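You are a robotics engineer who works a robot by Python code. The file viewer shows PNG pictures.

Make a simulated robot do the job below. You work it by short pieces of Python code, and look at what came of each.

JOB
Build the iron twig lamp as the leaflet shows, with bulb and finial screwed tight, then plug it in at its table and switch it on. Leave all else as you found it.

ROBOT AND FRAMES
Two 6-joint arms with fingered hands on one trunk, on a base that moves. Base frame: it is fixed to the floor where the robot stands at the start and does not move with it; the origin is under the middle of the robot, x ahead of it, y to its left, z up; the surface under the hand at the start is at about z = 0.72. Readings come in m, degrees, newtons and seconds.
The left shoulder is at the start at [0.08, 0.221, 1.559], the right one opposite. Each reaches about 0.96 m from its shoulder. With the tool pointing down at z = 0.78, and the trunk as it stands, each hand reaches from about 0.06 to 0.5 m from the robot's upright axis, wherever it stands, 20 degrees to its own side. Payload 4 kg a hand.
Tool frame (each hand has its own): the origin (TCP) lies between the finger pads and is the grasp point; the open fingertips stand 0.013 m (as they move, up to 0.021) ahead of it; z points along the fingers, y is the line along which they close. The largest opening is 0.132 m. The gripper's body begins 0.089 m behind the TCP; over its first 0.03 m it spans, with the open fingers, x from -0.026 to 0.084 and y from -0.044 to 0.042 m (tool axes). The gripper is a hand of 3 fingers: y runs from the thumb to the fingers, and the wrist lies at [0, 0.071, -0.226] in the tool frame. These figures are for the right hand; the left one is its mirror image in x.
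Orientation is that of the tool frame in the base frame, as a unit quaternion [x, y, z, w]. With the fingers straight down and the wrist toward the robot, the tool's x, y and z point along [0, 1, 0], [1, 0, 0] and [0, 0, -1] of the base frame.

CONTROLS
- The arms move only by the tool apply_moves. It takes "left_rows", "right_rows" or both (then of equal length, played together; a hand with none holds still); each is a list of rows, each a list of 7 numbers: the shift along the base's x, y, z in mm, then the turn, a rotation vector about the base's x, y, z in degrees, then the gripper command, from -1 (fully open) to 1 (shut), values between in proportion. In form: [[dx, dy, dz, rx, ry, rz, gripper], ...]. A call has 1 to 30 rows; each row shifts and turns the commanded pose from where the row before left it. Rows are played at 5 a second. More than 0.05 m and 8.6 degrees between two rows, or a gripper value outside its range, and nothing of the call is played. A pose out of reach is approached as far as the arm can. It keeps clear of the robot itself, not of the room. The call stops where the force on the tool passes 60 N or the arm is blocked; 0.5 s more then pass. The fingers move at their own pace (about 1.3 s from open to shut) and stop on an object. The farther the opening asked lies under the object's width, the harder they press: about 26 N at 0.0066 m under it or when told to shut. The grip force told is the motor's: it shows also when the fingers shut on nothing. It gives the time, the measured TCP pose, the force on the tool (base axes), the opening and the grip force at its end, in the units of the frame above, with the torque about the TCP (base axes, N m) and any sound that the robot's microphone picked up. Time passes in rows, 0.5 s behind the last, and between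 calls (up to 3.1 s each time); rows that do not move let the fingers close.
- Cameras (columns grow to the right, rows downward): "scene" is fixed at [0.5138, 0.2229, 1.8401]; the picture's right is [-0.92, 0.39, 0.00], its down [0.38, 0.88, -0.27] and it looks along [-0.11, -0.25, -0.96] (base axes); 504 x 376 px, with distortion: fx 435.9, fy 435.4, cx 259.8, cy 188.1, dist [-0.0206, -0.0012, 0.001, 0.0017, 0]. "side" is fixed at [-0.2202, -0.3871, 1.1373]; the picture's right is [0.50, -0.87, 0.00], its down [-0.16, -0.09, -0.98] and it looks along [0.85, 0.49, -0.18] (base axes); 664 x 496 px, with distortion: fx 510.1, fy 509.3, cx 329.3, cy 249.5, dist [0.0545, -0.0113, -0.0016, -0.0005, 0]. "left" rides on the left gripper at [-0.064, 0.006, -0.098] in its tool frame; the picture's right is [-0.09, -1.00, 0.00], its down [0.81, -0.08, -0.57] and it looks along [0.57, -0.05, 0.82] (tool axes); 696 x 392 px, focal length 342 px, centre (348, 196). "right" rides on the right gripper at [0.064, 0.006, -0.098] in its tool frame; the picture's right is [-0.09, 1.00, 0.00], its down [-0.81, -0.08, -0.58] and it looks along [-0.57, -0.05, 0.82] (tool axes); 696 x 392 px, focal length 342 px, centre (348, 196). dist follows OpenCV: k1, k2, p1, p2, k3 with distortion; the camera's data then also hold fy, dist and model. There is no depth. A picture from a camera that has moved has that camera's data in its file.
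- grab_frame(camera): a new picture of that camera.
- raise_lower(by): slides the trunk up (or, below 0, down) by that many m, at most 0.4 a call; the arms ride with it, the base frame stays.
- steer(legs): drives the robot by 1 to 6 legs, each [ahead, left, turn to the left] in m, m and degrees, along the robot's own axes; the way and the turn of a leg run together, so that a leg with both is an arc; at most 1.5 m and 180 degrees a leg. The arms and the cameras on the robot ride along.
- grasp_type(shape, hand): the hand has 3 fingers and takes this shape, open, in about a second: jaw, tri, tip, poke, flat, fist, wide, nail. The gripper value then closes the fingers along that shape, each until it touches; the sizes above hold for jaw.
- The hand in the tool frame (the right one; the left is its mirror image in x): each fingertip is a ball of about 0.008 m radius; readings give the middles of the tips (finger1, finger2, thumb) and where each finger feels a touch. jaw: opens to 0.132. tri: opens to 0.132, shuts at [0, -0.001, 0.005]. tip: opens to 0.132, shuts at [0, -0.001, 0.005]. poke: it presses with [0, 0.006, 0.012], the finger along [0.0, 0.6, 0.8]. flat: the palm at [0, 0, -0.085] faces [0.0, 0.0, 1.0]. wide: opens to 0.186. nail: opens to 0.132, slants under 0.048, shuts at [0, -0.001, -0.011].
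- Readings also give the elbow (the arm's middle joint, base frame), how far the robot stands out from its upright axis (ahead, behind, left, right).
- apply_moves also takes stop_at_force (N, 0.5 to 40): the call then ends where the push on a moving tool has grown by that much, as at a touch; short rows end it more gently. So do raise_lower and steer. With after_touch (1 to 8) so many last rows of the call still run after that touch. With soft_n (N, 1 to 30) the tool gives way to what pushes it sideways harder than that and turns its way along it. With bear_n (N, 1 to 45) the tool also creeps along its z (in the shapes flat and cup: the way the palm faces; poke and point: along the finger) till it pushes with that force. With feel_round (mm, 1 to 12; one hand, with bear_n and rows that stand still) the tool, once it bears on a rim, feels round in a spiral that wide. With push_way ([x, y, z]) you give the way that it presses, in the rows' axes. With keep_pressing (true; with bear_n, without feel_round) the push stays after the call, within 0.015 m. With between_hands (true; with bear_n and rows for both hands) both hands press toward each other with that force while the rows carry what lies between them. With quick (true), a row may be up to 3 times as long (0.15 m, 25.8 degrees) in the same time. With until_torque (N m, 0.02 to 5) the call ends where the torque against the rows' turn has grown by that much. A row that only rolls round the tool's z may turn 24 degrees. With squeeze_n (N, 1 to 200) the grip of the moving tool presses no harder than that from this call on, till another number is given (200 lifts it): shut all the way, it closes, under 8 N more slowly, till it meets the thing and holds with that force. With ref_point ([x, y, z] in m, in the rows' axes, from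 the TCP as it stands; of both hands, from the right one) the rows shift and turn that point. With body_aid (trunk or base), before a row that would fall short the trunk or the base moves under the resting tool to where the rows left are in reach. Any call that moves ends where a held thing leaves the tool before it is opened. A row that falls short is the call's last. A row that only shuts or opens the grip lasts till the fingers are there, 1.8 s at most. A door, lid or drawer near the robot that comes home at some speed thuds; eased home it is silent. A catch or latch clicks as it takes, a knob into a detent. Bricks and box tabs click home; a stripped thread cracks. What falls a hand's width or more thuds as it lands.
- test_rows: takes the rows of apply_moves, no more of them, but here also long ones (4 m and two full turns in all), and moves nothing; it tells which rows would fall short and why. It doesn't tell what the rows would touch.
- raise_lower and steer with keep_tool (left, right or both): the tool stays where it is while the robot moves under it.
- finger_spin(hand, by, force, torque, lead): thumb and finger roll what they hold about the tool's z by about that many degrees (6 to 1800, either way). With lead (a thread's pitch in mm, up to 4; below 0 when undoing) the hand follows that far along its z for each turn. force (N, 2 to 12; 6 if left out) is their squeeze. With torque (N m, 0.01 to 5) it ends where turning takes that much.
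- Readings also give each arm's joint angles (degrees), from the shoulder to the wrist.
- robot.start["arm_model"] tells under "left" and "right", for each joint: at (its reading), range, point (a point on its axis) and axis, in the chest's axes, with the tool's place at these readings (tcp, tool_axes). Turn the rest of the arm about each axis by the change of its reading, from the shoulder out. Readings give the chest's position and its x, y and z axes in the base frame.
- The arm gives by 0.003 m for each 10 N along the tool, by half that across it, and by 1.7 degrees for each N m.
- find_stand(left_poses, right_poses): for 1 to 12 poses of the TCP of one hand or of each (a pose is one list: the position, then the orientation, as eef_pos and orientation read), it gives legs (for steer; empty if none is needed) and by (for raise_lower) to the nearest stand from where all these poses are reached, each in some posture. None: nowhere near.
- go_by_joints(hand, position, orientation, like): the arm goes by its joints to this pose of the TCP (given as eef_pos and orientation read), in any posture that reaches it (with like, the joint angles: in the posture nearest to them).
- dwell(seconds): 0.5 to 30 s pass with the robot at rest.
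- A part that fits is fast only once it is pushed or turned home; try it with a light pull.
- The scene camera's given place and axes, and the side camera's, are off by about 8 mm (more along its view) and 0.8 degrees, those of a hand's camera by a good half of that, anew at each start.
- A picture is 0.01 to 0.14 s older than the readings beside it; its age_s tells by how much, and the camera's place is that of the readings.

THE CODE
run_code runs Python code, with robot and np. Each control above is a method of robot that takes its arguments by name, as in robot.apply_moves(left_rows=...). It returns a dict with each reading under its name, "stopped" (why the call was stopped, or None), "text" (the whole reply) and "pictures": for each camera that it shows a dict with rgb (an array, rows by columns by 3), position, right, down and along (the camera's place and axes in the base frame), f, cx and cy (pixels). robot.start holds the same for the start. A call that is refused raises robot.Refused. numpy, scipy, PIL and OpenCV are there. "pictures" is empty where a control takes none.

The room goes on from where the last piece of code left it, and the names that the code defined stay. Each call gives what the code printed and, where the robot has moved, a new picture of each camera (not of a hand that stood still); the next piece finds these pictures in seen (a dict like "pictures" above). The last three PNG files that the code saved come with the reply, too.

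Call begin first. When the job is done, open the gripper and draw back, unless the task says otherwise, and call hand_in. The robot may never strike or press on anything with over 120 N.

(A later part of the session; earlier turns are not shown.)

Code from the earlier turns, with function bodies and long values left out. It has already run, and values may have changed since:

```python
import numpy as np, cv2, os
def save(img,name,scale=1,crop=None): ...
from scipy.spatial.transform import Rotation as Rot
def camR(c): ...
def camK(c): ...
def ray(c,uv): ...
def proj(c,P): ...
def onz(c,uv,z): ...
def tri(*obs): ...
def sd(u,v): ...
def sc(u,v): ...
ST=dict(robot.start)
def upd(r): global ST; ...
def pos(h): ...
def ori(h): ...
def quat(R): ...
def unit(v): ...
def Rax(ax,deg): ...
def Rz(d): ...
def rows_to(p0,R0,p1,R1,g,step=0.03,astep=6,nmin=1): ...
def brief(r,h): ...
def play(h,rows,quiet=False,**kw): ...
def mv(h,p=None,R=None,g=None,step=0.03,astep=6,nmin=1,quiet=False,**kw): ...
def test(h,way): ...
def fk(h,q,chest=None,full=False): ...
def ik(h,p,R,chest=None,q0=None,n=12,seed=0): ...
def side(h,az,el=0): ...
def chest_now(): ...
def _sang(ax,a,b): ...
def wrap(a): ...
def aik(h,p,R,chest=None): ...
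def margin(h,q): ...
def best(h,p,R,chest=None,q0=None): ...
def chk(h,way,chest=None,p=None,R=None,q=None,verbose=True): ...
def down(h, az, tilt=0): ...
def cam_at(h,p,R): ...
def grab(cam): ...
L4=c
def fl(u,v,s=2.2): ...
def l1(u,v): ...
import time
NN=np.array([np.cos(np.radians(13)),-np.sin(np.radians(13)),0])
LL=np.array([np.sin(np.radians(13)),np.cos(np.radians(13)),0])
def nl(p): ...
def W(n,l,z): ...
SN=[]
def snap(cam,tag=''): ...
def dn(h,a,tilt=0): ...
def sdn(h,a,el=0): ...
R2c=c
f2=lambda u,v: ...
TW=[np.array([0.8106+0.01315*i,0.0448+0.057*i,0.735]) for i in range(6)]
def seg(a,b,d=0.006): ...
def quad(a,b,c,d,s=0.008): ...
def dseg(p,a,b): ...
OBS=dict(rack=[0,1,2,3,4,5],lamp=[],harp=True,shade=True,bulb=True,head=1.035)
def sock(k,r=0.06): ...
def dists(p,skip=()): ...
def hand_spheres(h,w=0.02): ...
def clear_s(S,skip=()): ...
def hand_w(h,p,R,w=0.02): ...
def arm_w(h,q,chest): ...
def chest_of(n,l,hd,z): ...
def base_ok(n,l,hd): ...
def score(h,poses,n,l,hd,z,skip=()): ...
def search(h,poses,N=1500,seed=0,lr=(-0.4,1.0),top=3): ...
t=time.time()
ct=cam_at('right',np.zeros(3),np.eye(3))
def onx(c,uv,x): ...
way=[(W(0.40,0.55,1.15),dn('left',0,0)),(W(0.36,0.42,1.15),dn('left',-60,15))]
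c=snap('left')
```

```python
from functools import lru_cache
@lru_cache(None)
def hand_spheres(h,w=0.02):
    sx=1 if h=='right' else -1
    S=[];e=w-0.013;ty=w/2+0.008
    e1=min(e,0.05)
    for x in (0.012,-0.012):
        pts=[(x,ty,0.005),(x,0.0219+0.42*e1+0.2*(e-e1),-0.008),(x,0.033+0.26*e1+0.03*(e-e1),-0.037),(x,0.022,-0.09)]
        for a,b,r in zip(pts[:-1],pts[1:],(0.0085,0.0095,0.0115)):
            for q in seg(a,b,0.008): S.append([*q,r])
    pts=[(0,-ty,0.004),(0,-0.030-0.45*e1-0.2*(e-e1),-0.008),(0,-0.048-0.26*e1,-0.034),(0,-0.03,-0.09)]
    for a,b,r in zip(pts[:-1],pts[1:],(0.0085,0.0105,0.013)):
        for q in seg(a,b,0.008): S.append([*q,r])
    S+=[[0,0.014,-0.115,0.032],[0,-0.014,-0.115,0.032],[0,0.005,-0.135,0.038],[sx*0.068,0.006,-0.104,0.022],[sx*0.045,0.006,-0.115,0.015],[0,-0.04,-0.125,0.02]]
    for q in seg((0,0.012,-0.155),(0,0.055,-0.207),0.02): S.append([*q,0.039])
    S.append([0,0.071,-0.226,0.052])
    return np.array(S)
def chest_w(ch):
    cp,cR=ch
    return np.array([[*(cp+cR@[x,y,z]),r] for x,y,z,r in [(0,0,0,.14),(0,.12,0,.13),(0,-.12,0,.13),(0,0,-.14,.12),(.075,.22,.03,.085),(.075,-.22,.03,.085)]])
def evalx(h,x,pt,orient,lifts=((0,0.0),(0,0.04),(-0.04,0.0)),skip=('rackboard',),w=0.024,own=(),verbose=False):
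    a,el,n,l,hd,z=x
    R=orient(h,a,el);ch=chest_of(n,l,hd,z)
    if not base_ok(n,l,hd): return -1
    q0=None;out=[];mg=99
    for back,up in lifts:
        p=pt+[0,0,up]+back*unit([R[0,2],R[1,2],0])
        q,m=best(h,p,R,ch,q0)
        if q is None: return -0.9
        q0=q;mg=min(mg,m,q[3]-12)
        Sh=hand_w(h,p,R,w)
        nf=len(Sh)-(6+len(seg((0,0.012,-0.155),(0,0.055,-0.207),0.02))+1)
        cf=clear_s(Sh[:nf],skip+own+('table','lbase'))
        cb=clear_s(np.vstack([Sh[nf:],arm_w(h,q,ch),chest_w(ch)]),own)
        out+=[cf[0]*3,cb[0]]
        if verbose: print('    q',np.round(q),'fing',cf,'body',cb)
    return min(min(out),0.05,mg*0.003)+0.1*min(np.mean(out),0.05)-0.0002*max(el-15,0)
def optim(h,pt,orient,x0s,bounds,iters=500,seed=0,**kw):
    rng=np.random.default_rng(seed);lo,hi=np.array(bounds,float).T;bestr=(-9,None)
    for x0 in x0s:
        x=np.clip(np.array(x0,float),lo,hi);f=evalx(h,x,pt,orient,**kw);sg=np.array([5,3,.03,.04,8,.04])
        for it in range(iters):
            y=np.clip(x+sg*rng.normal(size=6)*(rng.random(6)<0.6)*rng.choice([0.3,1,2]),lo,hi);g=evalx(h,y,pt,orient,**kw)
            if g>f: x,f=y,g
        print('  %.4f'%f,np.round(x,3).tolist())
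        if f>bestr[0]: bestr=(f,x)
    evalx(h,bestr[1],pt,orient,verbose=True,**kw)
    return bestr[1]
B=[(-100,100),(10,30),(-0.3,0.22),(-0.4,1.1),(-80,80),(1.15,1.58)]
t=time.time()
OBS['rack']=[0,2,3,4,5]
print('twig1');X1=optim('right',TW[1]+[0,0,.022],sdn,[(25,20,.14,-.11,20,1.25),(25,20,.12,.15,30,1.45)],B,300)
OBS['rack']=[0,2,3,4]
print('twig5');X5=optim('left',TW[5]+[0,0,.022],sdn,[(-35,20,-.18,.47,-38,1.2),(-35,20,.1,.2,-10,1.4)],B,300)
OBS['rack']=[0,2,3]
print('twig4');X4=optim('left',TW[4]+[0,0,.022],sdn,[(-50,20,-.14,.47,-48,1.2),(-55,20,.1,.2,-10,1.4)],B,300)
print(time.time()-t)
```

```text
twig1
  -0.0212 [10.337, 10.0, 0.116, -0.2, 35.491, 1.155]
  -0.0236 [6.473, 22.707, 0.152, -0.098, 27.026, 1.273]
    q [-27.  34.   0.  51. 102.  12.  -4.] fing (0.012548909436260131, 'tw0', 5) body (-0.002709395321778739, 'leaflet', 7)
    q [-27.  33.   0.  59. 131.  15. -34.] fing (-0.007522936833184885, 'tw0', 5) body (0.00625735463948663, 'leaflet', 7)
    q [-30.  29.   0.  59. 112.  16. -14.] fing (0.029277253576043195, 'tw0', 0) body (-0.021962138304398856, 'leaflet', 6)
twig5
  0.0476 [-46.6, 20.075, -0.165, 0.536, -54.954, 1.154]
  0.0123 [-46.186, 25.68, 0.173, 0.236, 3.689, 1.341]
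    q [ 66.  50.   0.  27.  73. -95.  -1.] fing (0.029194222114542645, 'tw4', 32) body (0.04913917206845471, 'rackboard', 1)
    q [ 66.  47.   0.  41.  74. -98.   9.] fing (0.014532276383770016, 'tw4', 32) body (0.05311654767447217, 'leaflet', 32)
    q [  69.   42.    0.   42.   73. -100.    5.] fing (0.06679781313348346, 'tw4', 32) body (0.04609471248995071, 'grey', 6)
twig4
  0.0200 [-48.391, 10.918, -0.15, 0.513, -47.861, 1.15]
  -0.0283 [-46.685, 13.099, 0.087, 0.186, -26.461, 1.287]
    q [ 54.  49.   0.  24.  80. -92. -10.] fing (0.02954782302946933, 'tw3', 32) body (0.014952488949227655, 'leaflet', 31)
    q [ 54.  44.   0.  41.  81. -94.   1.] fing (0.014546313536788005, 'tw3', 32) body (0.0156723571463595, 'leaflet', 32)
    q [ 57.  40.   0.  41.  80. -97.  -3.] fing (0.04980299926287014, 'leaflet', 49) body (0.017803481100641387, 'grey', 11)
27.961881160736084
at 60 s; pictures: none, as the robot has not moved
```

```python
def pathclear(h,way,w=None,skip=(),held=None,chest=None,p=None,R=None,q=None):
    p=pos(h) if p is None else np.array(p);R=ori(h) if R is None else R
    q=np.array(ST[h+'_joint angles']) if q is None else q
    ch=chest or chest_now();w=round(ST[h+'_width'],3) if w is None else w
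    worst=9;mgw=99
    for p1,R1 in way:
        p1=np.array(p1,float);rv=Rot.from_matrix(R1@R.T).as_rotvec();mm=999;jump=0;cw=(9,);cf=(9,);chd=(9,)
        n=int(max(2,np.linalg.norm(p1-p)/0.012,np.degrees(np.linalg.norm(rv))/3))
        for t in np.linspace(0,1,n+1)[1:]:
            pp,RR=p+(p1-p)*t,Rot.from_rotvec(rv*t).as_matrix()@R
            qq,mg=best(h,pp,RR,ch,q);mm=min(mm,mg)
            if qq is None: continue
            jump=max(jump,np.abs(qq-q).max());q=qq
            Sh=hand_w(h,pp,RR,w);nf=len(Sh)-12
            c=clear_s(np.vstack([Sh[nf:],arm_w(h,q,ch)]),skip)
            if c[0]<cw[0]: cw=c
            c=clear_s(Sh[:nf],skip)
            if c[0]<cf[0]: cf=c
            if held is not None:
                S=held.copy();S[:,:3]=S[:,:3]@RR.T+pp;c=clear_s(S,skip)
                if c[0]<chd[0]: chd=c
        f=lambda c: '%.3f %s'%(c[0],c[1:])
        print('  ->',np.round(nl(p1),3),'q',np.round(q),'jm %.0f'%mm,'jump %.0f'%jump,'| body',f(cw),'| fing',f(cf),('| held '+f(chd)) if held is not None else '')
        worst=min(worst,cw[0],cf[0]+0.004,chd[0]);mgw=min(mgw,mm if jump<35 else -jump);p,R=p1,R1
    return worst,mgw,q
def go(h,way,minc=0.008,minj=1,skip=(),held=None,w=None,**kw):
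    c,m,_=pathclear(h,way,w=w,skip=skip,held=held)
    if c<minc or m<minj: raise RuntimeError('path refused: clear %.3f joints %.0f'%(c,m))
    for p,R in way:
        r=mv(h,p,R,quiet=True,**kw)
        if r['stopped']: brief(r,h);raise RuntimeError('stopped '+str(r['stopped']))
    brief(r,h);return r
OBS['rack']=[0,1,2,3,4,5]
go('left',[(W(0.40,0.55,1.12),dn('left',0,0))],minj=-3)
for a in (60,90,120,150,180):
  for p in [(0.25,0.6,1.0),(0.1,0.62,1.0),(0.0,0.65,0.95)]:
    print(a,p,[np.round(q) for q in aik('left',np.array(p),dn('left',a,5))][:1],[np.round(q) for q in aik('left',np.array(p),sdn('left',a,10))][:1])
```

```text
-> [0.4  0.55 1.12] q [  20.   15.    0.  105.  -33.  -95. -134.] jm 2 jump 3 | body 0.273 ('harp', 23) | fing 0.188 ('harp', 18) 
left pos [0.5124 0.446  1.1197] F [0.4, 0.4, 0.1] T [-0.01, -0.01, 0.03] w 0.1313 gf 0.1 q [20.7, 14.2, 0.0, 106.8, -32.2, -95.1, -134.2] stopped: None
60 (0.25, 0.6, 1.0) [array([  57.,   -0.,    0.,  103.,  -39.,  -90., -102.])] [array([ 97., -13.,   0.,  84.,  83., -88., -12.])]
60 (0.1, 0.62, 1.0) [array([  80.,   -6.,    0.,  109.,  -31.,  -77., -122.])] [array([ 123.,   -2.,    0.,   73.,   73., -112.,  -17.])]
60 (0.0, 0.65, 0.95) [array([  96.,   -2.,    0.,   97.,  -25.,  -62., -133.])] [array([ 132.,   21.,    0.,   32.,   61., -112.,  -38.])]
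90 (0.25, 0.6, 1.0) [array([  56.,    6.,    0.,   97.,  -41., -109.,  -79.])] [array([ 74., -24.,   0.,  92., 106., -39., -19.])]
90 (0.1, 0.62, 1.0) [array([ 77.,  -1.,   0., 104., -40., -96., -95.])] [array([116., -19.,   0.,  89.,  86., -78., -13.])]
90 (0.0, 0.65, 0.95) [array([  92.,    2.,    0.,   93.,  -38.,  -80., -102.])] [array([131.,  -3.,   0.,  65.,  81., -90., -22.])]
120 (0.25, 0.6, 1.0) [array([  57.,   11.,    0.,   90.,  -35., -125.,  -53.])] [array([  41.,  -19.,    0.,   89., -113.,  -28., -144.])]
120 (0.1, 0.62, 1.0) [array([  77.,    5.,    0.,   97.,  -41., -115.,  -72.])] [array([ 84., -27.,   0.,  94., 130., -23., -38.])]
120 (0.0, 0.65, 0.95) [array([ 91.,   8.,   0.,  86., -40., -99., -77.])] [array([113., -16.,   0.,  77., 107., -48., -26.])]
150 (0.25, 0.6, 1.0) [array([  61.,   15.,    0.,   84.,  -18., -136.,  -21.])] [array([  32.,   -2.,    0.,   74.,  -90.,  -64., -157.])]
150 (0.1, 0.62, 1.0) [array([  79.,   10.,    0.,   91.,  -32., -130.,  -45.])] [array([  56.,  -17.,    0.,   87., -101.,  -42., -153.])]
150 (0.0, 0.65, 0.95) [array([  92.,   14.,    0.,   78.,  -34., -115.,  -51.])] [array([  81.,  -14.,    0.,   75., -143.,  -25., -116.])]
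180 (0.25, 0.6, 1.0) [array([  65.,   17.,    0.,   82.,    6., -139.,   17.])] [array([  35.,   19.,    0.,   46.,  -82.,  -88., -149.])]
180 (0.1, 0.62, 1.0) [array([  83.,   13.,    0.,   87.,  -12., -139.,  -11.])] [array([  52.,    1.,    0.,   70.,  -87.,  -73., -156.])]
180 (0.0, 0.65, 0.95) [array([  95.,   18.,    0.,   71.,  -19., -126.,  -22.])] [array([  69.,    2.,    0.,   60.,  -99.,  -58., -145.])]
at 63 s; pictures: scene, left, side
```

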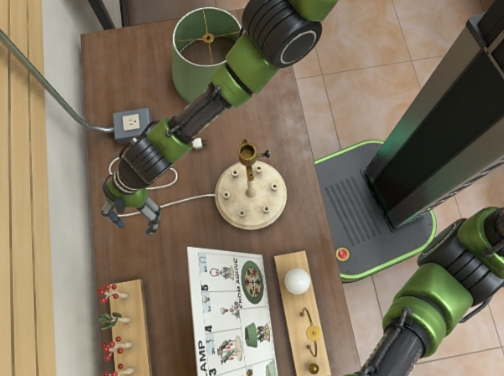

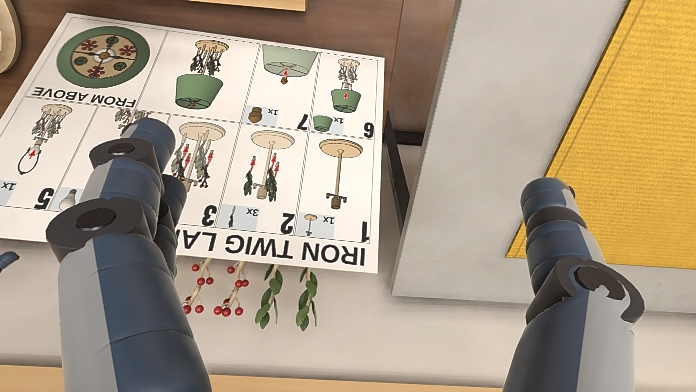

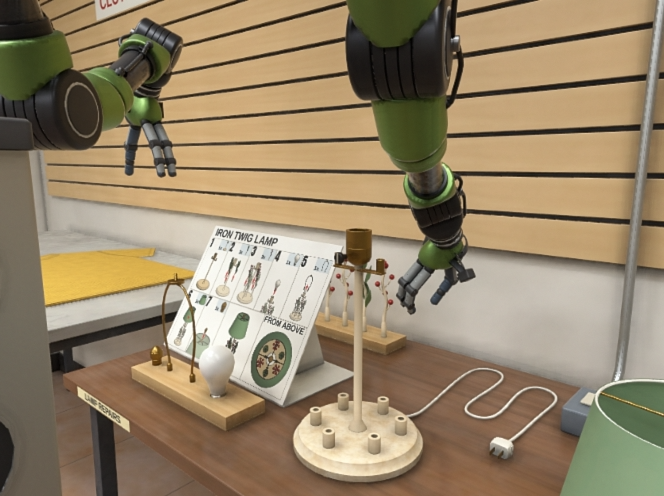

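```python
SN.append(dict(seen['left'],cam='left'));L8=SN[-1]
go('left',[((0.36,0.52,1.02),dn('left',40,0)),((0.15,0.55,0.98),dn('left',85,-5))])
L9=snap('left');save(L9['rgb'][::-1,::-1],'a.png',2)
go('left',[((0.02,0.58,0.96),dn('left',125,5))])
L10=snap('left');save(L10['rgb'][::-1,::-1],'b.png',2)
```

```text
-> [0.234 0.588 1.02 ] q [  37.    2.    0.  104.  -40.  -96. -108.] jm 19 jump 2 | body 0.248 ('harp', 0) | fing 0.142 ('harp', 18) 
  -> [0.022 0.57  0.98 ] q [  66.   -4.    0.  104.  -41. -105.  -95.] jm 10 jump 2 | body 0.250 ('harp', 0) | fing 0.146 ('harp', 18) 
left pos [0.151  0.5487 0.9793] F [0.4, 0.2, -0.6] T [-0.04, -0.01, 0.0] w 0.1313 gf 0.1 q [66.5, -4.2, 0.0, 104.5, -40.7, -105.0, -96.1] stopped: None
  -> [-0.111  0.57   0.96 ] q [  88.   -2.    0.   99.  -40. -107.  -72.] jm 8 jump 3 | body 0.335 ('harp', 29) | fing 0.246 ('grey', 0) 
left pos [0.0191 0.5814 0.9608] F [0.2, 0.0, 0.4] T [-0.02, 0.0, -0.01] w 0.1313 gf 0.0 q [88.5, -2.1, 0.0, 99.0, -39.9, -106.9, -73.1] stopped: None
at 69 s; pictures: scene, left, side, a.png, b.png
```

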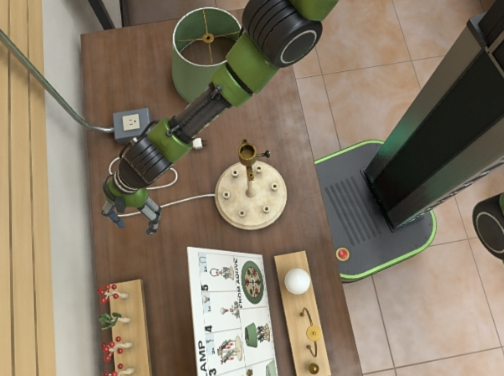

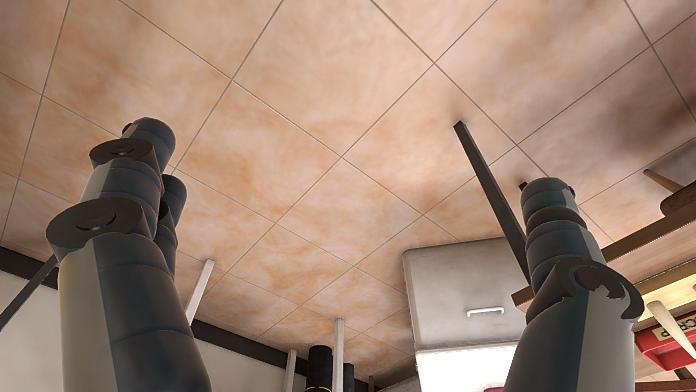

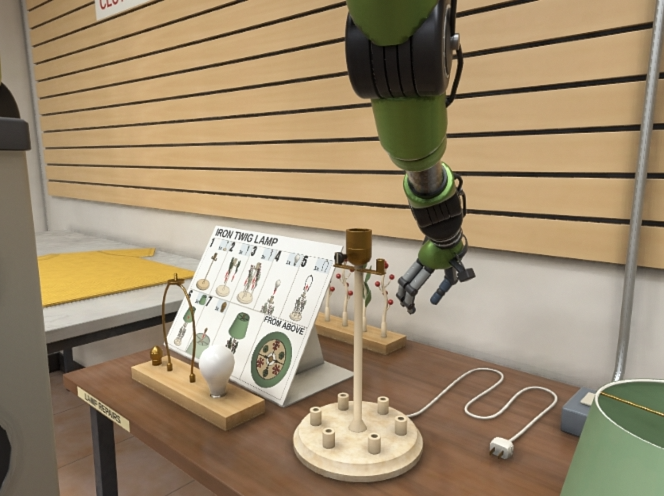

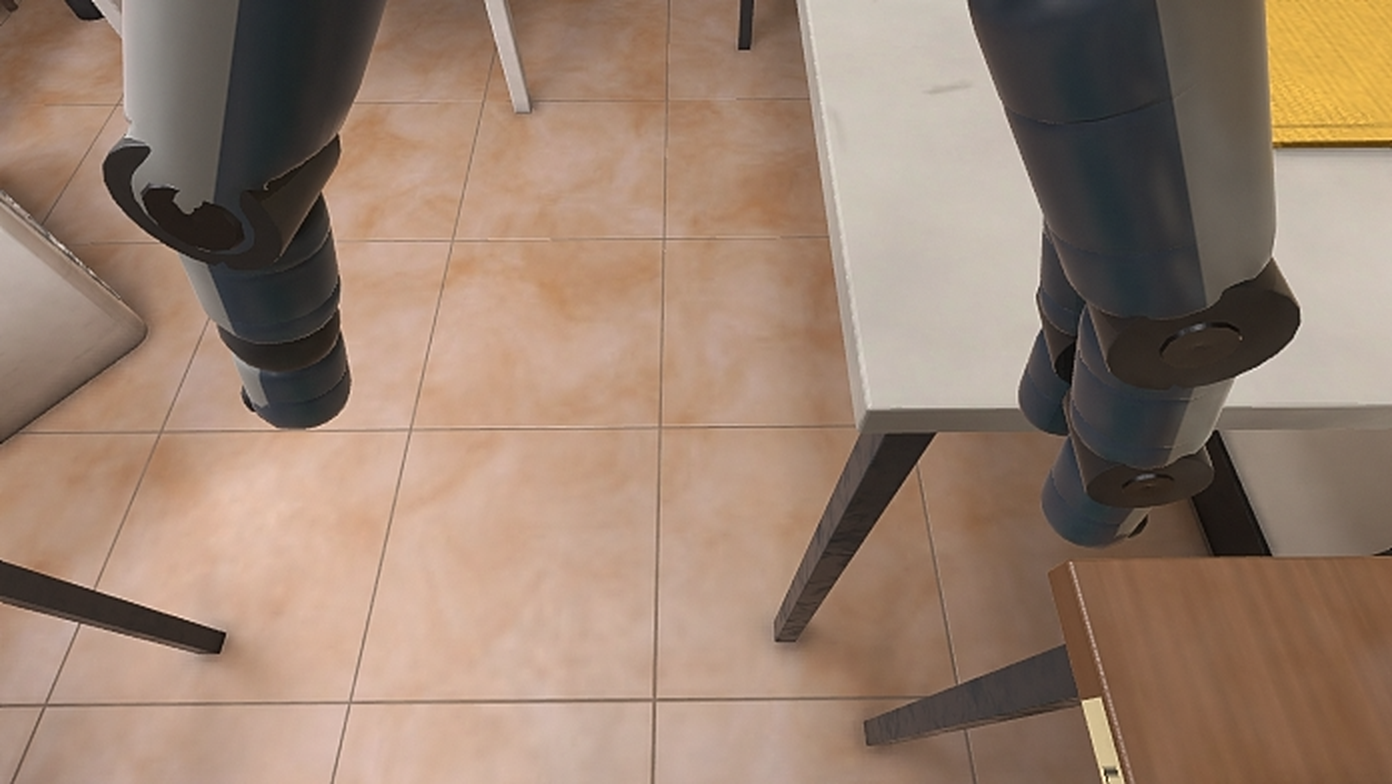

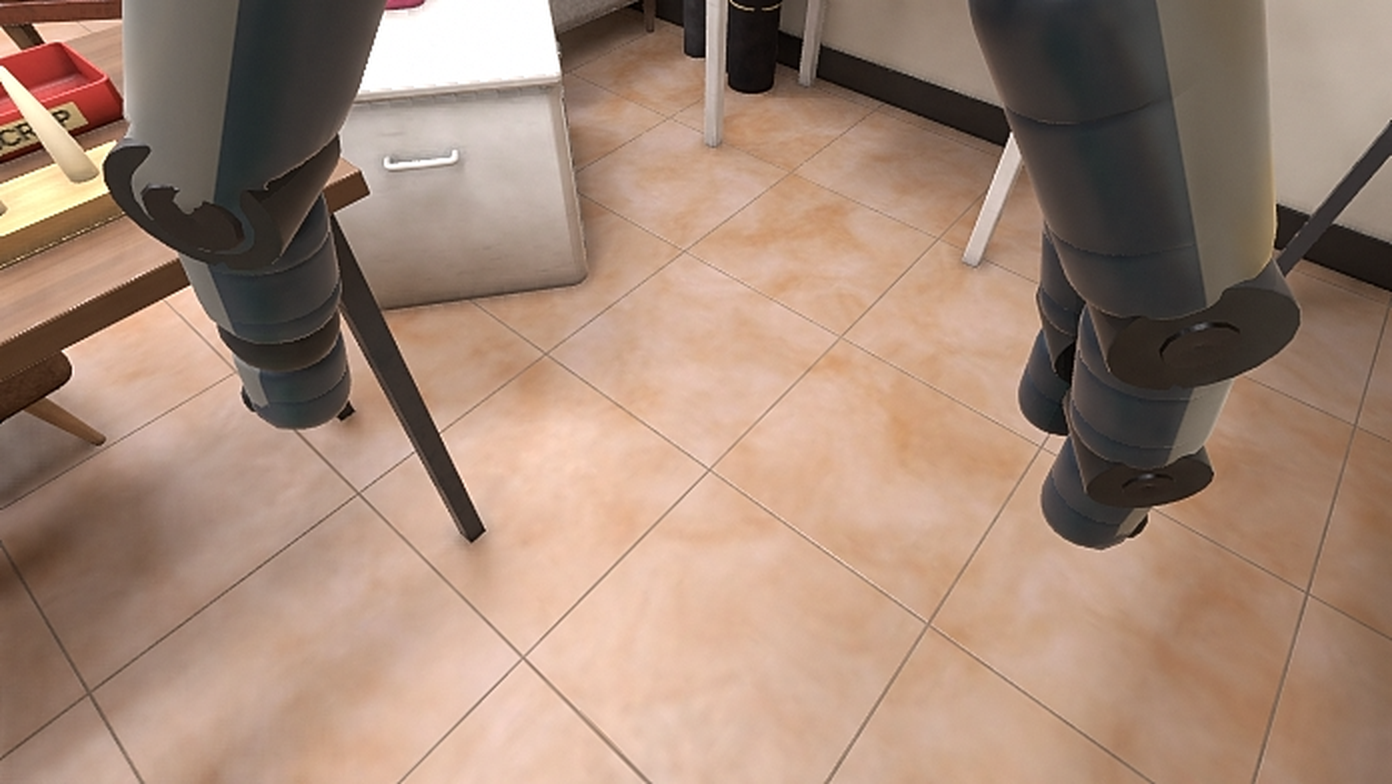

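```python
for n,c,uv in (('rear table leg',L9,(215,645)),('rear leg b',L10,(475,535)),('rear leg2',L10,(345,415)),('grey leg',L9,(785,635)),('grey leg2',L9,(744,47)),('main leg',L9,(872,735)),('chest corner',L9,(146,335)),('chest corner',L10,(585,280)),('white leg',L9,(522,110)),('stool',L10,(103,442))):
    print(n,nl(onz(c,f2(*uv),0)))
for z in (0.68,0.72,0.76): print(z,'rear corner',nl(onz(L10,f2(362,172),z)),nl(onz(L10,f2(0,345),z)))
print('grey corner',nl(onz(L9,f2(868,408),0.725)),'main corner',nl(onz(L9,f2(1070,562),0.714)))
go('left',[((0.05,0.55,1.05),dn('left',125,15)),((-0.05,0.55,1.12),sdn('left',170,30))][:1],minj=-1)
for R in (sdn('left',170,10),sdn('left',190,0),sdn('left',200,0),dn('left',170,40),dn('left',190,50),dn('left',200,30)):
    for p in ((-0.05,0.6,1.1),(-0.15,0.6,1.1),(-0.15,0.55,1.0)):
        print(p,[np.round(q) for q in aik('left',np.array(p),R)])
```

```text
rear table leg [-0.7027  0.7002  0.    ]
rear leg b [-0.7088  0.6988  0.    ]
rear leg2 [-1.1072  0.6958  0.    ]
grey leg [0.1586 0.7135 0.    ]
grey leg2 [0.1502 2.168  0.    ]
main leg [0.2729 0.5775 0.    ]
chest corner [-1.0346  1.2685  0.    ]
chest corner [-1.0436  1.2739  0.    ]
white leg [-0.3925  1.9231  0.    ]
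stool [-1.3913  0.365   0.    ]
0.68 rear corner [-0.6904  0.7514  0.68  ] [-0.6899  0.4465  0.68  ]
0.72 rear corner [-0.6238  0.726   0.72  ] [-0.6234  0.4536  0.72  ]
0.76 rear corner [-0.5572  0.7007  0.76  ] [-0.5569  0.4608  0.76  ]
grey corner [0.1267 0.7103 0.725 ] main corner [0.2282 0.62   0.714 ]
  -> [-0.075  0.547  1.05 ] q [  79.  -10.    0.  121.  -46. -116.  -70.] jm -1 jump 3 | body 0.343 ('harp', 23) | fing 0.267 ('grey', 18) 
left pos [0.0494 0.5494 1.052 ] F [0.1, 0.5, 0.9] T [0.0, -0.03, 0.02] w 0.1313 gf 0.2 q [79.6, -10.2, 0.0, 121.0, -45.9, -115.1, -70.9] stopped: None
(-0.05, 0.6, 1.1) [array([  78.,  -22.,    0.,  109.,  -82.,  -39., -178.]), array([ 78., -22.,   0., 109.,  98.,  39.,   2.])]
(-0.15, 0.6, 1.1) [array([103., -22.,   0., 109., -72., -14., 170.]), array([103., -22.,   0., 109., 108.,  14., -10.])]
(-0.15, 0.55, 1.0) [array([ 106.,  -24.,    0.,   92., -144.,  -17., -117.]), array([106., -24.,   0.,  92.,  36.,  17.,  63.])]
(-0.05, 0.6, 1.1) [array([  73.,   -9.,    0.,   92.,  -94.,  -65., -172.]), array([73., -9.,  0., 92., 86., 65.,  8.])]
(-0.15, 0.6, 1.1) [array([  91.,  -11.,    0.,   94.,  -98.,  -46., -169.]), array([ 91., -11.,   0.,  94.,  82.,  46.,  11.])]
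(-0.15, 0.55, 1.0) [array([  92.,  -12.,    0.,   76., -114.,  -51., -145.]), array([ 92., -12.,   0.,  76.,  66.,  51.,  35.])]
(-0.05, 0.6, 1.1) [array([  73.,   -3.,    0.,   85.,  -92.,  -74., -172.]), array([73., -3.,  0., 85., 88., 74.,  8.])]
(-0.15, 0.6, 1.1) [array([  89.,   -5.,    0.,   88.,  -95.,  -58., -171.]), array([89., -5.,  0., 88., 85., 58.,  9.])]
(-0.15, 0.55, 1.0) [array([  89.,   -7.,    0.,   71., -105.,  -61., -150.]), array([89., -7.,  0., 71., 75., 61., 30.])]
(-0.05, 0.6, 1.1) [array([  85.,    3.,    0.,  108.,  -60., -129.,  -36.]), array([ 85.,   3.,   0., 108., 120., 129., 144.])]
(-0.15, 0.6, 1.1) [array([ 100.,    3.,    0.,  107.,  -59., -118.,  -44.]), array([100.,   3.,   0., 107., 121., 118., 136.])]
(-0.15, 0.55, 1.0) [array([ 101.,   -6.,    0.,  101.,  -54., -108.,  -30.]), array([101.,  -6.,   0., 101., 126., 108., 150.])]
(-0.05, 0.6, 1.1) [array([  84.,   10.,    0.,   94.,  -61., -141.,  -14.]), array([ 84.,  10.,   0.,  94., 119., 141., 166.])]
(-0.15, 0.6, 1.1) [array([  97.,   10.,    0.,   94.,  -64., -130.,  -23.]), array([ 97.,  10.,   0.,  94., 116., 130., 157.])]
(-0.15, 0.55, 1.0) [array([  98.,    2.,    0.,   87.,  -55., -121.,   -8.]), array([ 98.,   2.,   0.,  87., 125., 121., 172.])]
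(-0.05, 0.6, 1.1) [array([  93.,   15.,    0.,   97.,  -42., -150.,  -15.]), array([ 93.,  15.,   0.,  97., 138., 150., 165.])]
(-0.15, 0.6, 1.1) [array([ 105.,   17.,    0.,   93.,  -48., -141.,  -27.]), array([105.,  17.,   0.,  93., 132., 141., 153.])]
(-0.15, 0.55, 1.0) [array([ 107.,    8.,    0.,   89.,  -40., -130.,  -16.]), array([107.,   8.,   0.,  89., 140., 130., 164.])]
at 70 s; pictures: scene, left, side
```

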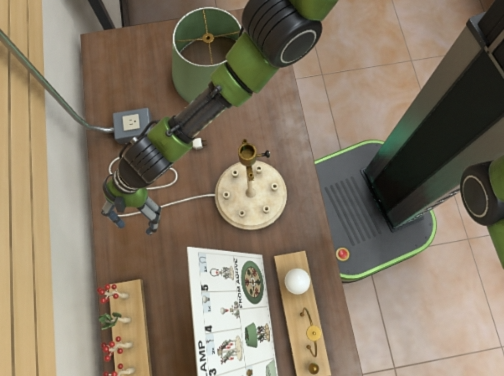

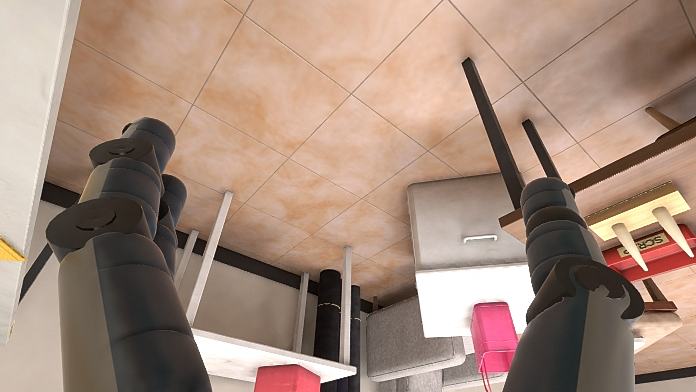

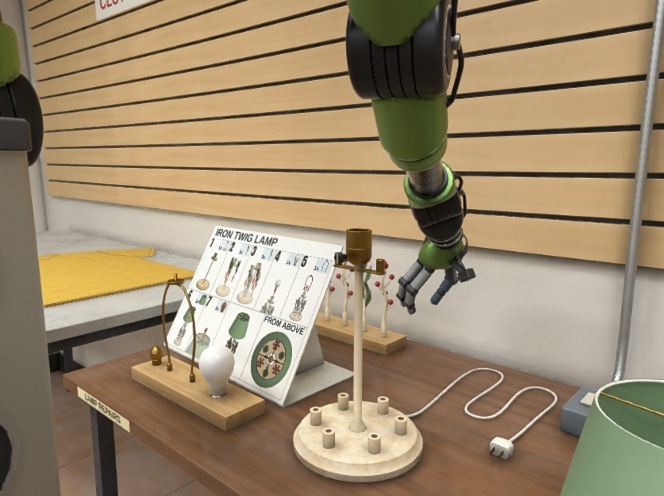

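```python
LEGS=((0.273,0.58),(0.27,-0.53),(0.158,0.728),(-0.705,0.70),(0.15,2.17),(-0.39,1.92))
def base_clear(n,l,hd):
    c,s=np.cos(np.radians(hd)),np.sin(np.radians(hd));m=9
    for x,y in ((-0.04,0.135),(-0.04,-0.135),(-0.22,0.135),(-0.22,-0.135),(-0.04,0)):
        nn,ll=n+c*x-s*y,l+s*x+c*y
        m=min(m,0.228-nn,np.hypot(max(0.12-nn,0),max(0.69-ll,0)),nn+0.66)
    for ln,ll in LEGS:
        x,y=c*(ln-n)+s*(ll-l),-s*(ln-n)+c*(ll-l)
        q=np.array([abs(x)-0.23,abs(y)-0.20]);m=min(m,np.linalg.norm(np.maximum(q,0))+min(q.max(),0)-0.06-0.025)
    # trunk against the table edges
    return m
def base_ok(n,l,hd): return base_clear(n,l,hd)>0.045
_d0=dists
import inspect
BERRY0=[tri((L4,fl(*a)),(R2c,fl(*b))) for a,b in (((1005,601),(852,345)),((957,559),(858,283)),((975,585),(784,222)),((1044,528),(798,70)),((971,509),(812,100)),((1014,509),(835,97)))]
f0=tri((L4,fl(943,666)),(R2c,fl(834,510)))[0];print('foot',f0)
for p,e in BERRY0: print(nl(p-f0),e)
print('collar top',tri((L4,fl(950,640)),(R2c,fl(834,445)))[0]-f0)
def dists(p,skip=()):
    D=_d0(p,skip)
    n=p@NN;l=p@LL;z=p[:,2]
    def box(n0,n1,l0,l1,z0,z1):
        q=np.c_[np.maximum(n0-n,n-n1),np.maximum(l0-l,l-l1),np.maximum(z0-z,z-z1)]
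        return np.linalg.norm(np.maximum(q,0),axis=1)+np.minimum(q.max(1),0)
    D['grey']=box(0.12,0.86,0.69,2.2,0.66,0.732)
    D['rear']=box(-1.3,-0.66,-0.6,0.76,0.6,1.0)
    if 'tw0' in D:
        f=TW[0]
        D['tw0']=np.minimum(np.minimum(dseg(p,f,f+[0,0,.03])-0.006,dseg(p,f,f+[0,0,.085])-0.005),dseg(p,f+[0,0,.118],f+[0,0,.16])-0.028)
        for b,e in BERRY0: D['tw0']=np.minimum(D['tw0'],np.linalg.norm(p-(b-f0+f),axis=1)-0.008)
    return D
LF=((0,0.0),(0,0.028),(-0.035,0.0),(-0.035,0.03))
t=time.time()
OBS['rack']=[0,2,3,4,5]
print('twig1');X1=optim('right',TW[1]+[0,0,.022],sdn,[(25,20,.14,-.11,20,1.25),(25,20,.12,.15,30,1.45),(25,15,.05,-.1,50,1.25)],B,300,lifts=LF)
OBS['rack']=[0,2,3,4]
print('twig5');X5=optim('left',TW[5]+[0,0,.022],sdn,[(-45,20,-.17,.5,-50,1.2)],B,300,lifts=LF)
OBS['rack']=[0,2,3]
print('twig4');X4=optim('left',TW[4]+[0,0,.022],sdn,[(-50,15,-.17,.5,-50,1.2)],B,400,lifts=LF)
B2=list(B);B2[3]=(0.9,1.5)
print('twig4 right');X4r=optim('right',TW[4]+[0,0,.022],sdn,[(-70,20,0.05,1.15,0,1.25)],B2,400,lifts=LF)
print(time.time()-t)
```

```text
foot [0.8087 0.0457 0.7375]
[ 0.0002 -0.0153  0.0837] [0.0032, 0.0032]
[0.0149 0.0105 0.0966] [0.0033, 0.0033]
[-0.0147  0.0103  0.1239] [0.0033, 0.0033]
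[-0.0148 -0.006   0.1741] [0.0034, 0.0034]
[0.0004 0.0193 0.1621] [0.0035, 0.0035]
[0.0007 0.0015 0.1645] [0.0032, 0.0032]
collar top [0.0017 0.0017 0.0317]
twig1
  0.0159 [20.492, 21.02, 0.119, -0.186, 30.24, 1.22]
  0.0145 [21.177, 20.514, 0.119, 0.192, 38.896, 1.245]
  0.0157 [20.56, 20.698, 0.053, -0.248, 52.688, 1.195]
    q [-27.  35.   0.  45.  40.  -8.  62.] fing (0.004807501271217575, 'tw0', 8) body (0.02147066767597438, 'tw0', 3)
    q [-27.  33.   0.  53.  23. -13.  80.] fing (0.004807501271217575, 'tw0', 8) body (0.02147066767597438, 'tw0', 3)
    q [-29.  28.   0.  56.  16. -11.  87.] fing (0.01840592048403427, 'tw0', 3) body (0.014530795281418183, 'leaflet', 5)
    q [-29.  27.   0.  63.  11. -16.  93.] fing (0.018857969125792115, 'tw0', 3) body (0.015718406683263568, 'leaflet', 11)
twig5
  0.0520 [-40.589, 20.176, -0.121, 0.513, -46.126, 1.242]
    q [ 56.  40.   0.  31.  75. -87.  -6.] fing (0.027612955659146385, 'tw4', 32) body (0.0480773308968625, 'leaflet', 32)
    q [ 56.  37.   0.  42.  74. -89.   2.] fing (0.019123639413557075, 'tw4', 36) body (0.04872197036497293, 'leaflet', 33)
    q [ 59.  33.   0.  44.  74. -91.  -1.] fing (0.058987067140957604, 'tw4', 32) body (0.04801213388746875, 'leaflet', 5)
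    q [ 59.  31.   0.  52.  74. -93.   6.] fing (0.04563142120274493, 'tw4', 32) body (0.05272048250723388, 'leaflet', 5)
twig4
  0.0341 [-49.879, 19.068, -0.165, 0.612, -54.564, 1.156]
    q [ 54.  52.   0.  23.  76. -87.  -2.] fing (0.03011376772073556, 'tw3', 32) body (0.03012172337675372, 'rackboard', 0)
    q [ 54.  48.   0.  36.  75. -89.   6.] fing (0.022020149267623097, 'tw3', 32) body (0.02988259020833131, 'leaflet', 32)
    q [ 56.  42.   0.  41.  75. -91.   6.] fing (0.059951591510944924, 'leaflet', 49) body (0.032727569948704016, 'leaflet', 5)
    q [ 56.  41.   0.  49.  75. -93.  12.] fing (0.049701753999375244, 'tw3', 32) body (0.0401372341927143, 'leaflet', 5)
twig4 right
  0.0445 [-74.226, 27.384, 0.025, 1.159, 25.366, 1.183]
    q [ 63.  35.   0.  54.  17. -21.  90.] fing (0.016552755535519173, 'wall', 41) body (0.04196965364875062, 'wall', 5)
    q [ 63.  35.   0.  60.  14. -26.  94.] fing (0.016552755535519173, 'wall', 41) body (0.04196965364875062, 'wall', 5)
    q [ 61.  30.   0.  64.  10. -25.  98.] fing (0.026067293667222838, 'wall', 41) body (0.049994446295790626, 'rackboard', 0)
    q [ 61.  30.   0.  69.   8. -30. 100.] fing (0.026067293667222838, 'wall', 41) body (0.05148419178045428, 'wall', 5)
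51.71946406364441
at 70 s; pictures: none, as the robot has not moved
```

```python
go('left',[((0.15,0.55,1.0),dn('left',85,-5)),((0.34,0.45,1.05),dn('left',30,0)),(W(0.33,0.22,1.04),dn('left',-10,0))],minj=-2)
log=[]
c=snap('left','cal');log.append((np.zeros(3),pos('left'),np.array(c['position']),ori('left'),camR(c)))
tot=np.zeros(3)
for d in [(10,0,0),(0,-10,0),(0,0,-10),(-10,0,0),(0,10,0),(0,0,10),(0,-30,0),(0,30,0)]:
    play('left',[[*d,0,0,0,-1],[0,0,0,0,0,0,-1]],quiet=True);tot+=np.array(d)/1000
    c=snap('left','cal');log.append((tot.copy(),pos('left'),np.array(c['position']),ori('left'),camR(c)))
a=np.array([l[1]-l[0] for l in log]);b=np.array([l[2]-l[0] for l in log])
print((a-a.mean(0))*1000);print((b-b.mean(0))*1000)
print([np.round(Rot.from_matrix(l[3]@log[0][3].T).as_rotvec(degrees=True),2) for l in log])
print([np.round(Rot.from_matrix(l[4].T@log[0][4]).as_rotvec(degrees=True),2) for l in log])
g0=cv2.cvtColor(SN[-9]['rgb'],cv2.COLOR_RGB2GRAY).astype(np.float32)
for k in (-3,-1):
    g1=cv2.cvtColor(SN[k]['rgb'],cv2.COLOR_RGB2GRAY).astype(np.float32)
    print(cv2.phaseCorrelate(g0[20:300,200:500],g1[20:300,200:500]))
print(ST['chest position'],ST['robot x, y, heading'])
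```

```text
-> [0.022 0.57  1.   ] q [  66.   -3.    0.  107.  -42. -108.  -98.] jm -0 jump 2 | body 0.337 ('harp', 29) | fing 0.263 ('harp', 18) 
  -> [0.23  0.515 1.05 ] q [  30.   -7.    0.  119.  -39.  -99. -114.] jm 8 jump 2 | body 0.240 ('harp', 0) | fing 0.130 ('harp', 0) 
  -> [0.33 0.22 1.04] q [ -29.  -11.    0.  121.  -43. -109.  -99.] jm 6 jump 3 | body 0.186 ('head', 0) | fing 0.103 ('harp', 36) 
left pos [0.3707 0.1407 1.04  ] F [-0.2, -0.7, -0.7] T [0.0, -0.01, 0.01] w 0.1313 gf 0.0 q [-29.2, -11.3, 0.0, 121.5, -42.6, -109.2, -98.9] stopped: None
[[ 0.2333  0.3556  0.0444]
 [-0.9667  1.0556  0.2444]
 [-0.9667 -0.2444 -1.1556]
 [-0.0667 -0.6444  0.2444]
 [ 0.3333  2.8556 -0.3556]
 [ 0.6333 -0.4444 -0.3556]
 [ 0.1333 -1.6444 -0.1556]
 [ 0.2333 -1.9444  0.5444]
 [ 0.4333  0.6556  0.9444]]
[[ 0.5556  0.1556 -0.3667]
 [-0.4444  1.0556  0.7333]
 [ 0.3556 -0.4444 -0.7667]
 [-0.5444 -0.2444 -0.6667]
 [-0.1444 -0.1444 -0.6667]
 [-0.4444 -0.0444  0.4333]
 [-0.3444 -0.9444  0.1333]
 [ 0.7556 -1.2444  0.6333]
 [ 0.2556  1.8556  0.5333]]
[array([0., 0., 0.]), array([0.  , 0.  , 0.11]), array([ 0.11, -0.02,  0.11]), array([0., 0., 0.]), array([ 0.09, -0.14, -0.  ]), array([0., 0., 0.]), array([-0.02, -0.11,  0.  ]), array([ 0.11, -0.02, -0.  ]), array([-0.22,  0.05,  0.11])]
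[array([ 0., -0.,  0.]), array([0.04, 0.06, 0.14]), array([ 0.22, -0.03,  0.06]), array([ 0.19,  0.01, -0.05]), array([ 0.18, -0.1 , -0.04]), array([ 0.15, -0.01,  0.02]), array([ 0.13, -0.13,  0.12]), array([ 0.28, -0.04,  0.01]), array([ 0.  ,  0.05, -0.06])]
((0.5914367527177546, -0.10614874782581296), 0.9715209730024691)
((0.6477545601622978, -0.31784808833185707), 0.9578068016193532)
[0.0023, -0.0003, 1.5576] [0.0008, -0.0011, -0.2]
at 84 s; pictures: scene, left, side
```

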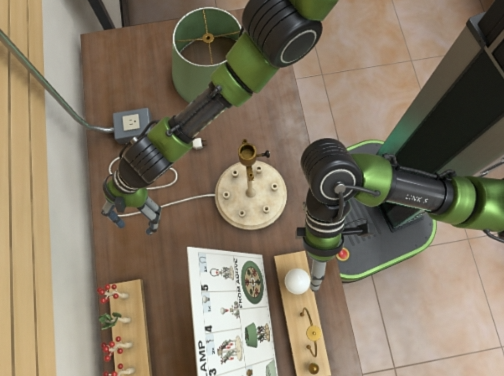

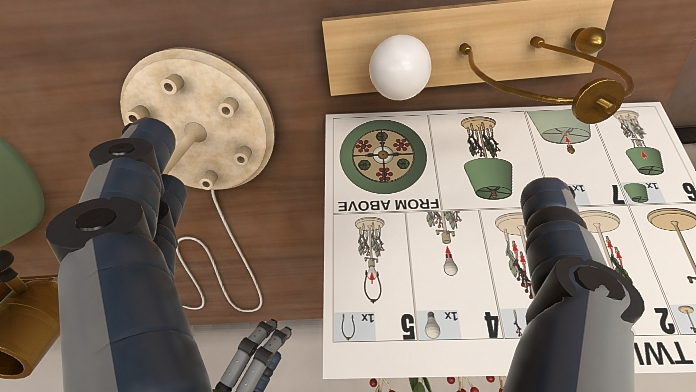

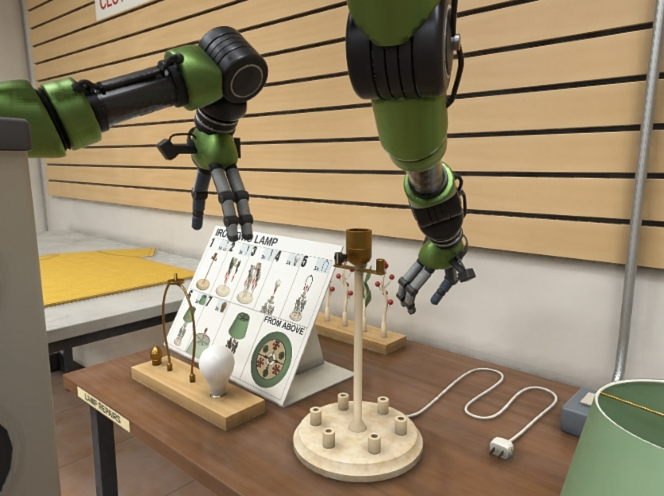

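```python
go('left',[(W(0.36,0.15,0.90),dn('left',-40,-5))])
La=snap('left','lamp')
go('left',[(W(0.30,0.10,0.88),dn('left',-20,5))])
Lb=snap('left','lamp')
save(np.vstack([La['rgb'][::-1,::-1],Lb['rgb'][::-1,::-1]]),'a.png',2)
p=W(0.66,-0.13,1.02)
for sgn in (1,-1):
    R0=dn('right',20,50)
    way=[(W(0.68,-0.05,0.98),dn('right',60,25)),(p,R0)]+[(p,R0@Rz(sgn*k)) for k in (45,90,135,180)]
    print(sgn,pathclear('right',way)[:2])
```

```text
-> [0.36 0.15 0.9 ] q [ -39.   -6.    0.   93.  -40.  -82. -102.] jm 8 jump 3 | body 0.049 ('head', 0) | fing 0.056 ('head', 17) 
left pos [0.3837 0.0629 0.8975] F [0.2, 0.0, -0.3] T [0.03, 0.01, -0.01] w 0.1313 gf 0.0 q [-40.2, -6.5, 0.0, 93.1, -40.6, -82.7, -101.0] stopped: None
  -> [0.3  0.1  0.88] q [-53. -11.   0.  94. -39. -94. -67.] jm 21 jump 5 | body 0.050 ('head', 2) | fing 0.059 ('head', 17) 
left pos [0.3146 0.0322 0.8819] F [1.2, 0.3, -0.3] T [0.01, -0.01, 0.01] w 0.1313 gf 0.1 q [-53.4, -11.6, 0.0, 95.0, -39.0, -94.2, -66.4] stopped: None
  -> [ 0.68 -0.05  0.98] q [   0.   12.    0.   82.  -15.  -50. -123.] jm 35 jump 6 | body 0.095 ('head', 34) | fing 0.087 ('wall', 43) 
  -> [ 0.66 -0.13  1.02] q [  1.  -4.   0.  98. -46. -51. -62.] jm 49 jump 4 | body 0.136 ('head', 11) | fing 0.118 ('wall', 43) 
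  -> [ 0.66 -0.13  1.02] q [  3.   1.   0.  98. -24. -77. -42.] jm 38 jump 2 | body 0.135 ('head', 3) | fing 0.164 ('wall', 17) 
  -> [ 0.66 -0.13  1.02] q [ 10.   5.   0.  96.   3. -92. -16.] jm 23 jump 2 | body 0.135 ('head', 3) | fing 0.153 ('wall', 17) 
  -> [ 0.66 -0.13  1.02] q [ 17.   6.   0.  93.  32. -92.  12.] jm 21 jump 2 | body 0.154 ('head', 3) | fing 0.153 ('wall', 17) 
  -> [ 0.66 -0.13  1.02] q [ 21.   3.   0.  90.  59. -79.  38.] jm 23 jump 2 | body 0.164 ('head', 5) | fing 0.153 ('wall', 0) 
1 (0.09136412178228061, 21.026381607027346)
  -> [ 0.68 -0.05  0.98] q [   0.   12.    0.   82.  -15.  -50. -123.] jm 35 jump 6 | body 0.095 ('head', 34) | fing 0.087 ('wall', 43) 
  -> [ 0.66 -0.13  1.02] q [  1.  -4.   0.  98. -46. -51. -62.] jm 49 jump 4 | body 0.136 ('head', 11) | fing 0.118 ('wall', 43) 
  -> [ 0.66 -0.13  1.02] q [  5.  -8.   0.  95. -70. -16. -76.] jm 50 jump 2 | body 0.128 ('head', 11) | fing 0.153 ('wall', 38) 
  -> [ 0.66 -0.13  1.02] q [  14.   -7.    0.   91.  -76.   22. -105.] jm -1 jump 128 | body 0.133 ('head', 11) | fing 0.152 ('wall', 38) 
  -> [ 0.66 -0.13  1.02] q [  21.   -2.    0.   89.  -98.   55. -121.] jm 51 jump 2 | body 0.166 ('head', 11) | fing 0.157 ('wall', 38) 
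  -> [ 0.66 -0.13  1.02] q [  21.    3.    0.   90. -121.   79. -142.] jm 30 jump 2 | body 0.172 ('head', 5) | fing 0.159 ('wall', 0) 
-1 (0.09136412178228061, np.float64(-128.45325549911513))
at 87 s; pictures: scene, left, side, a.png
```

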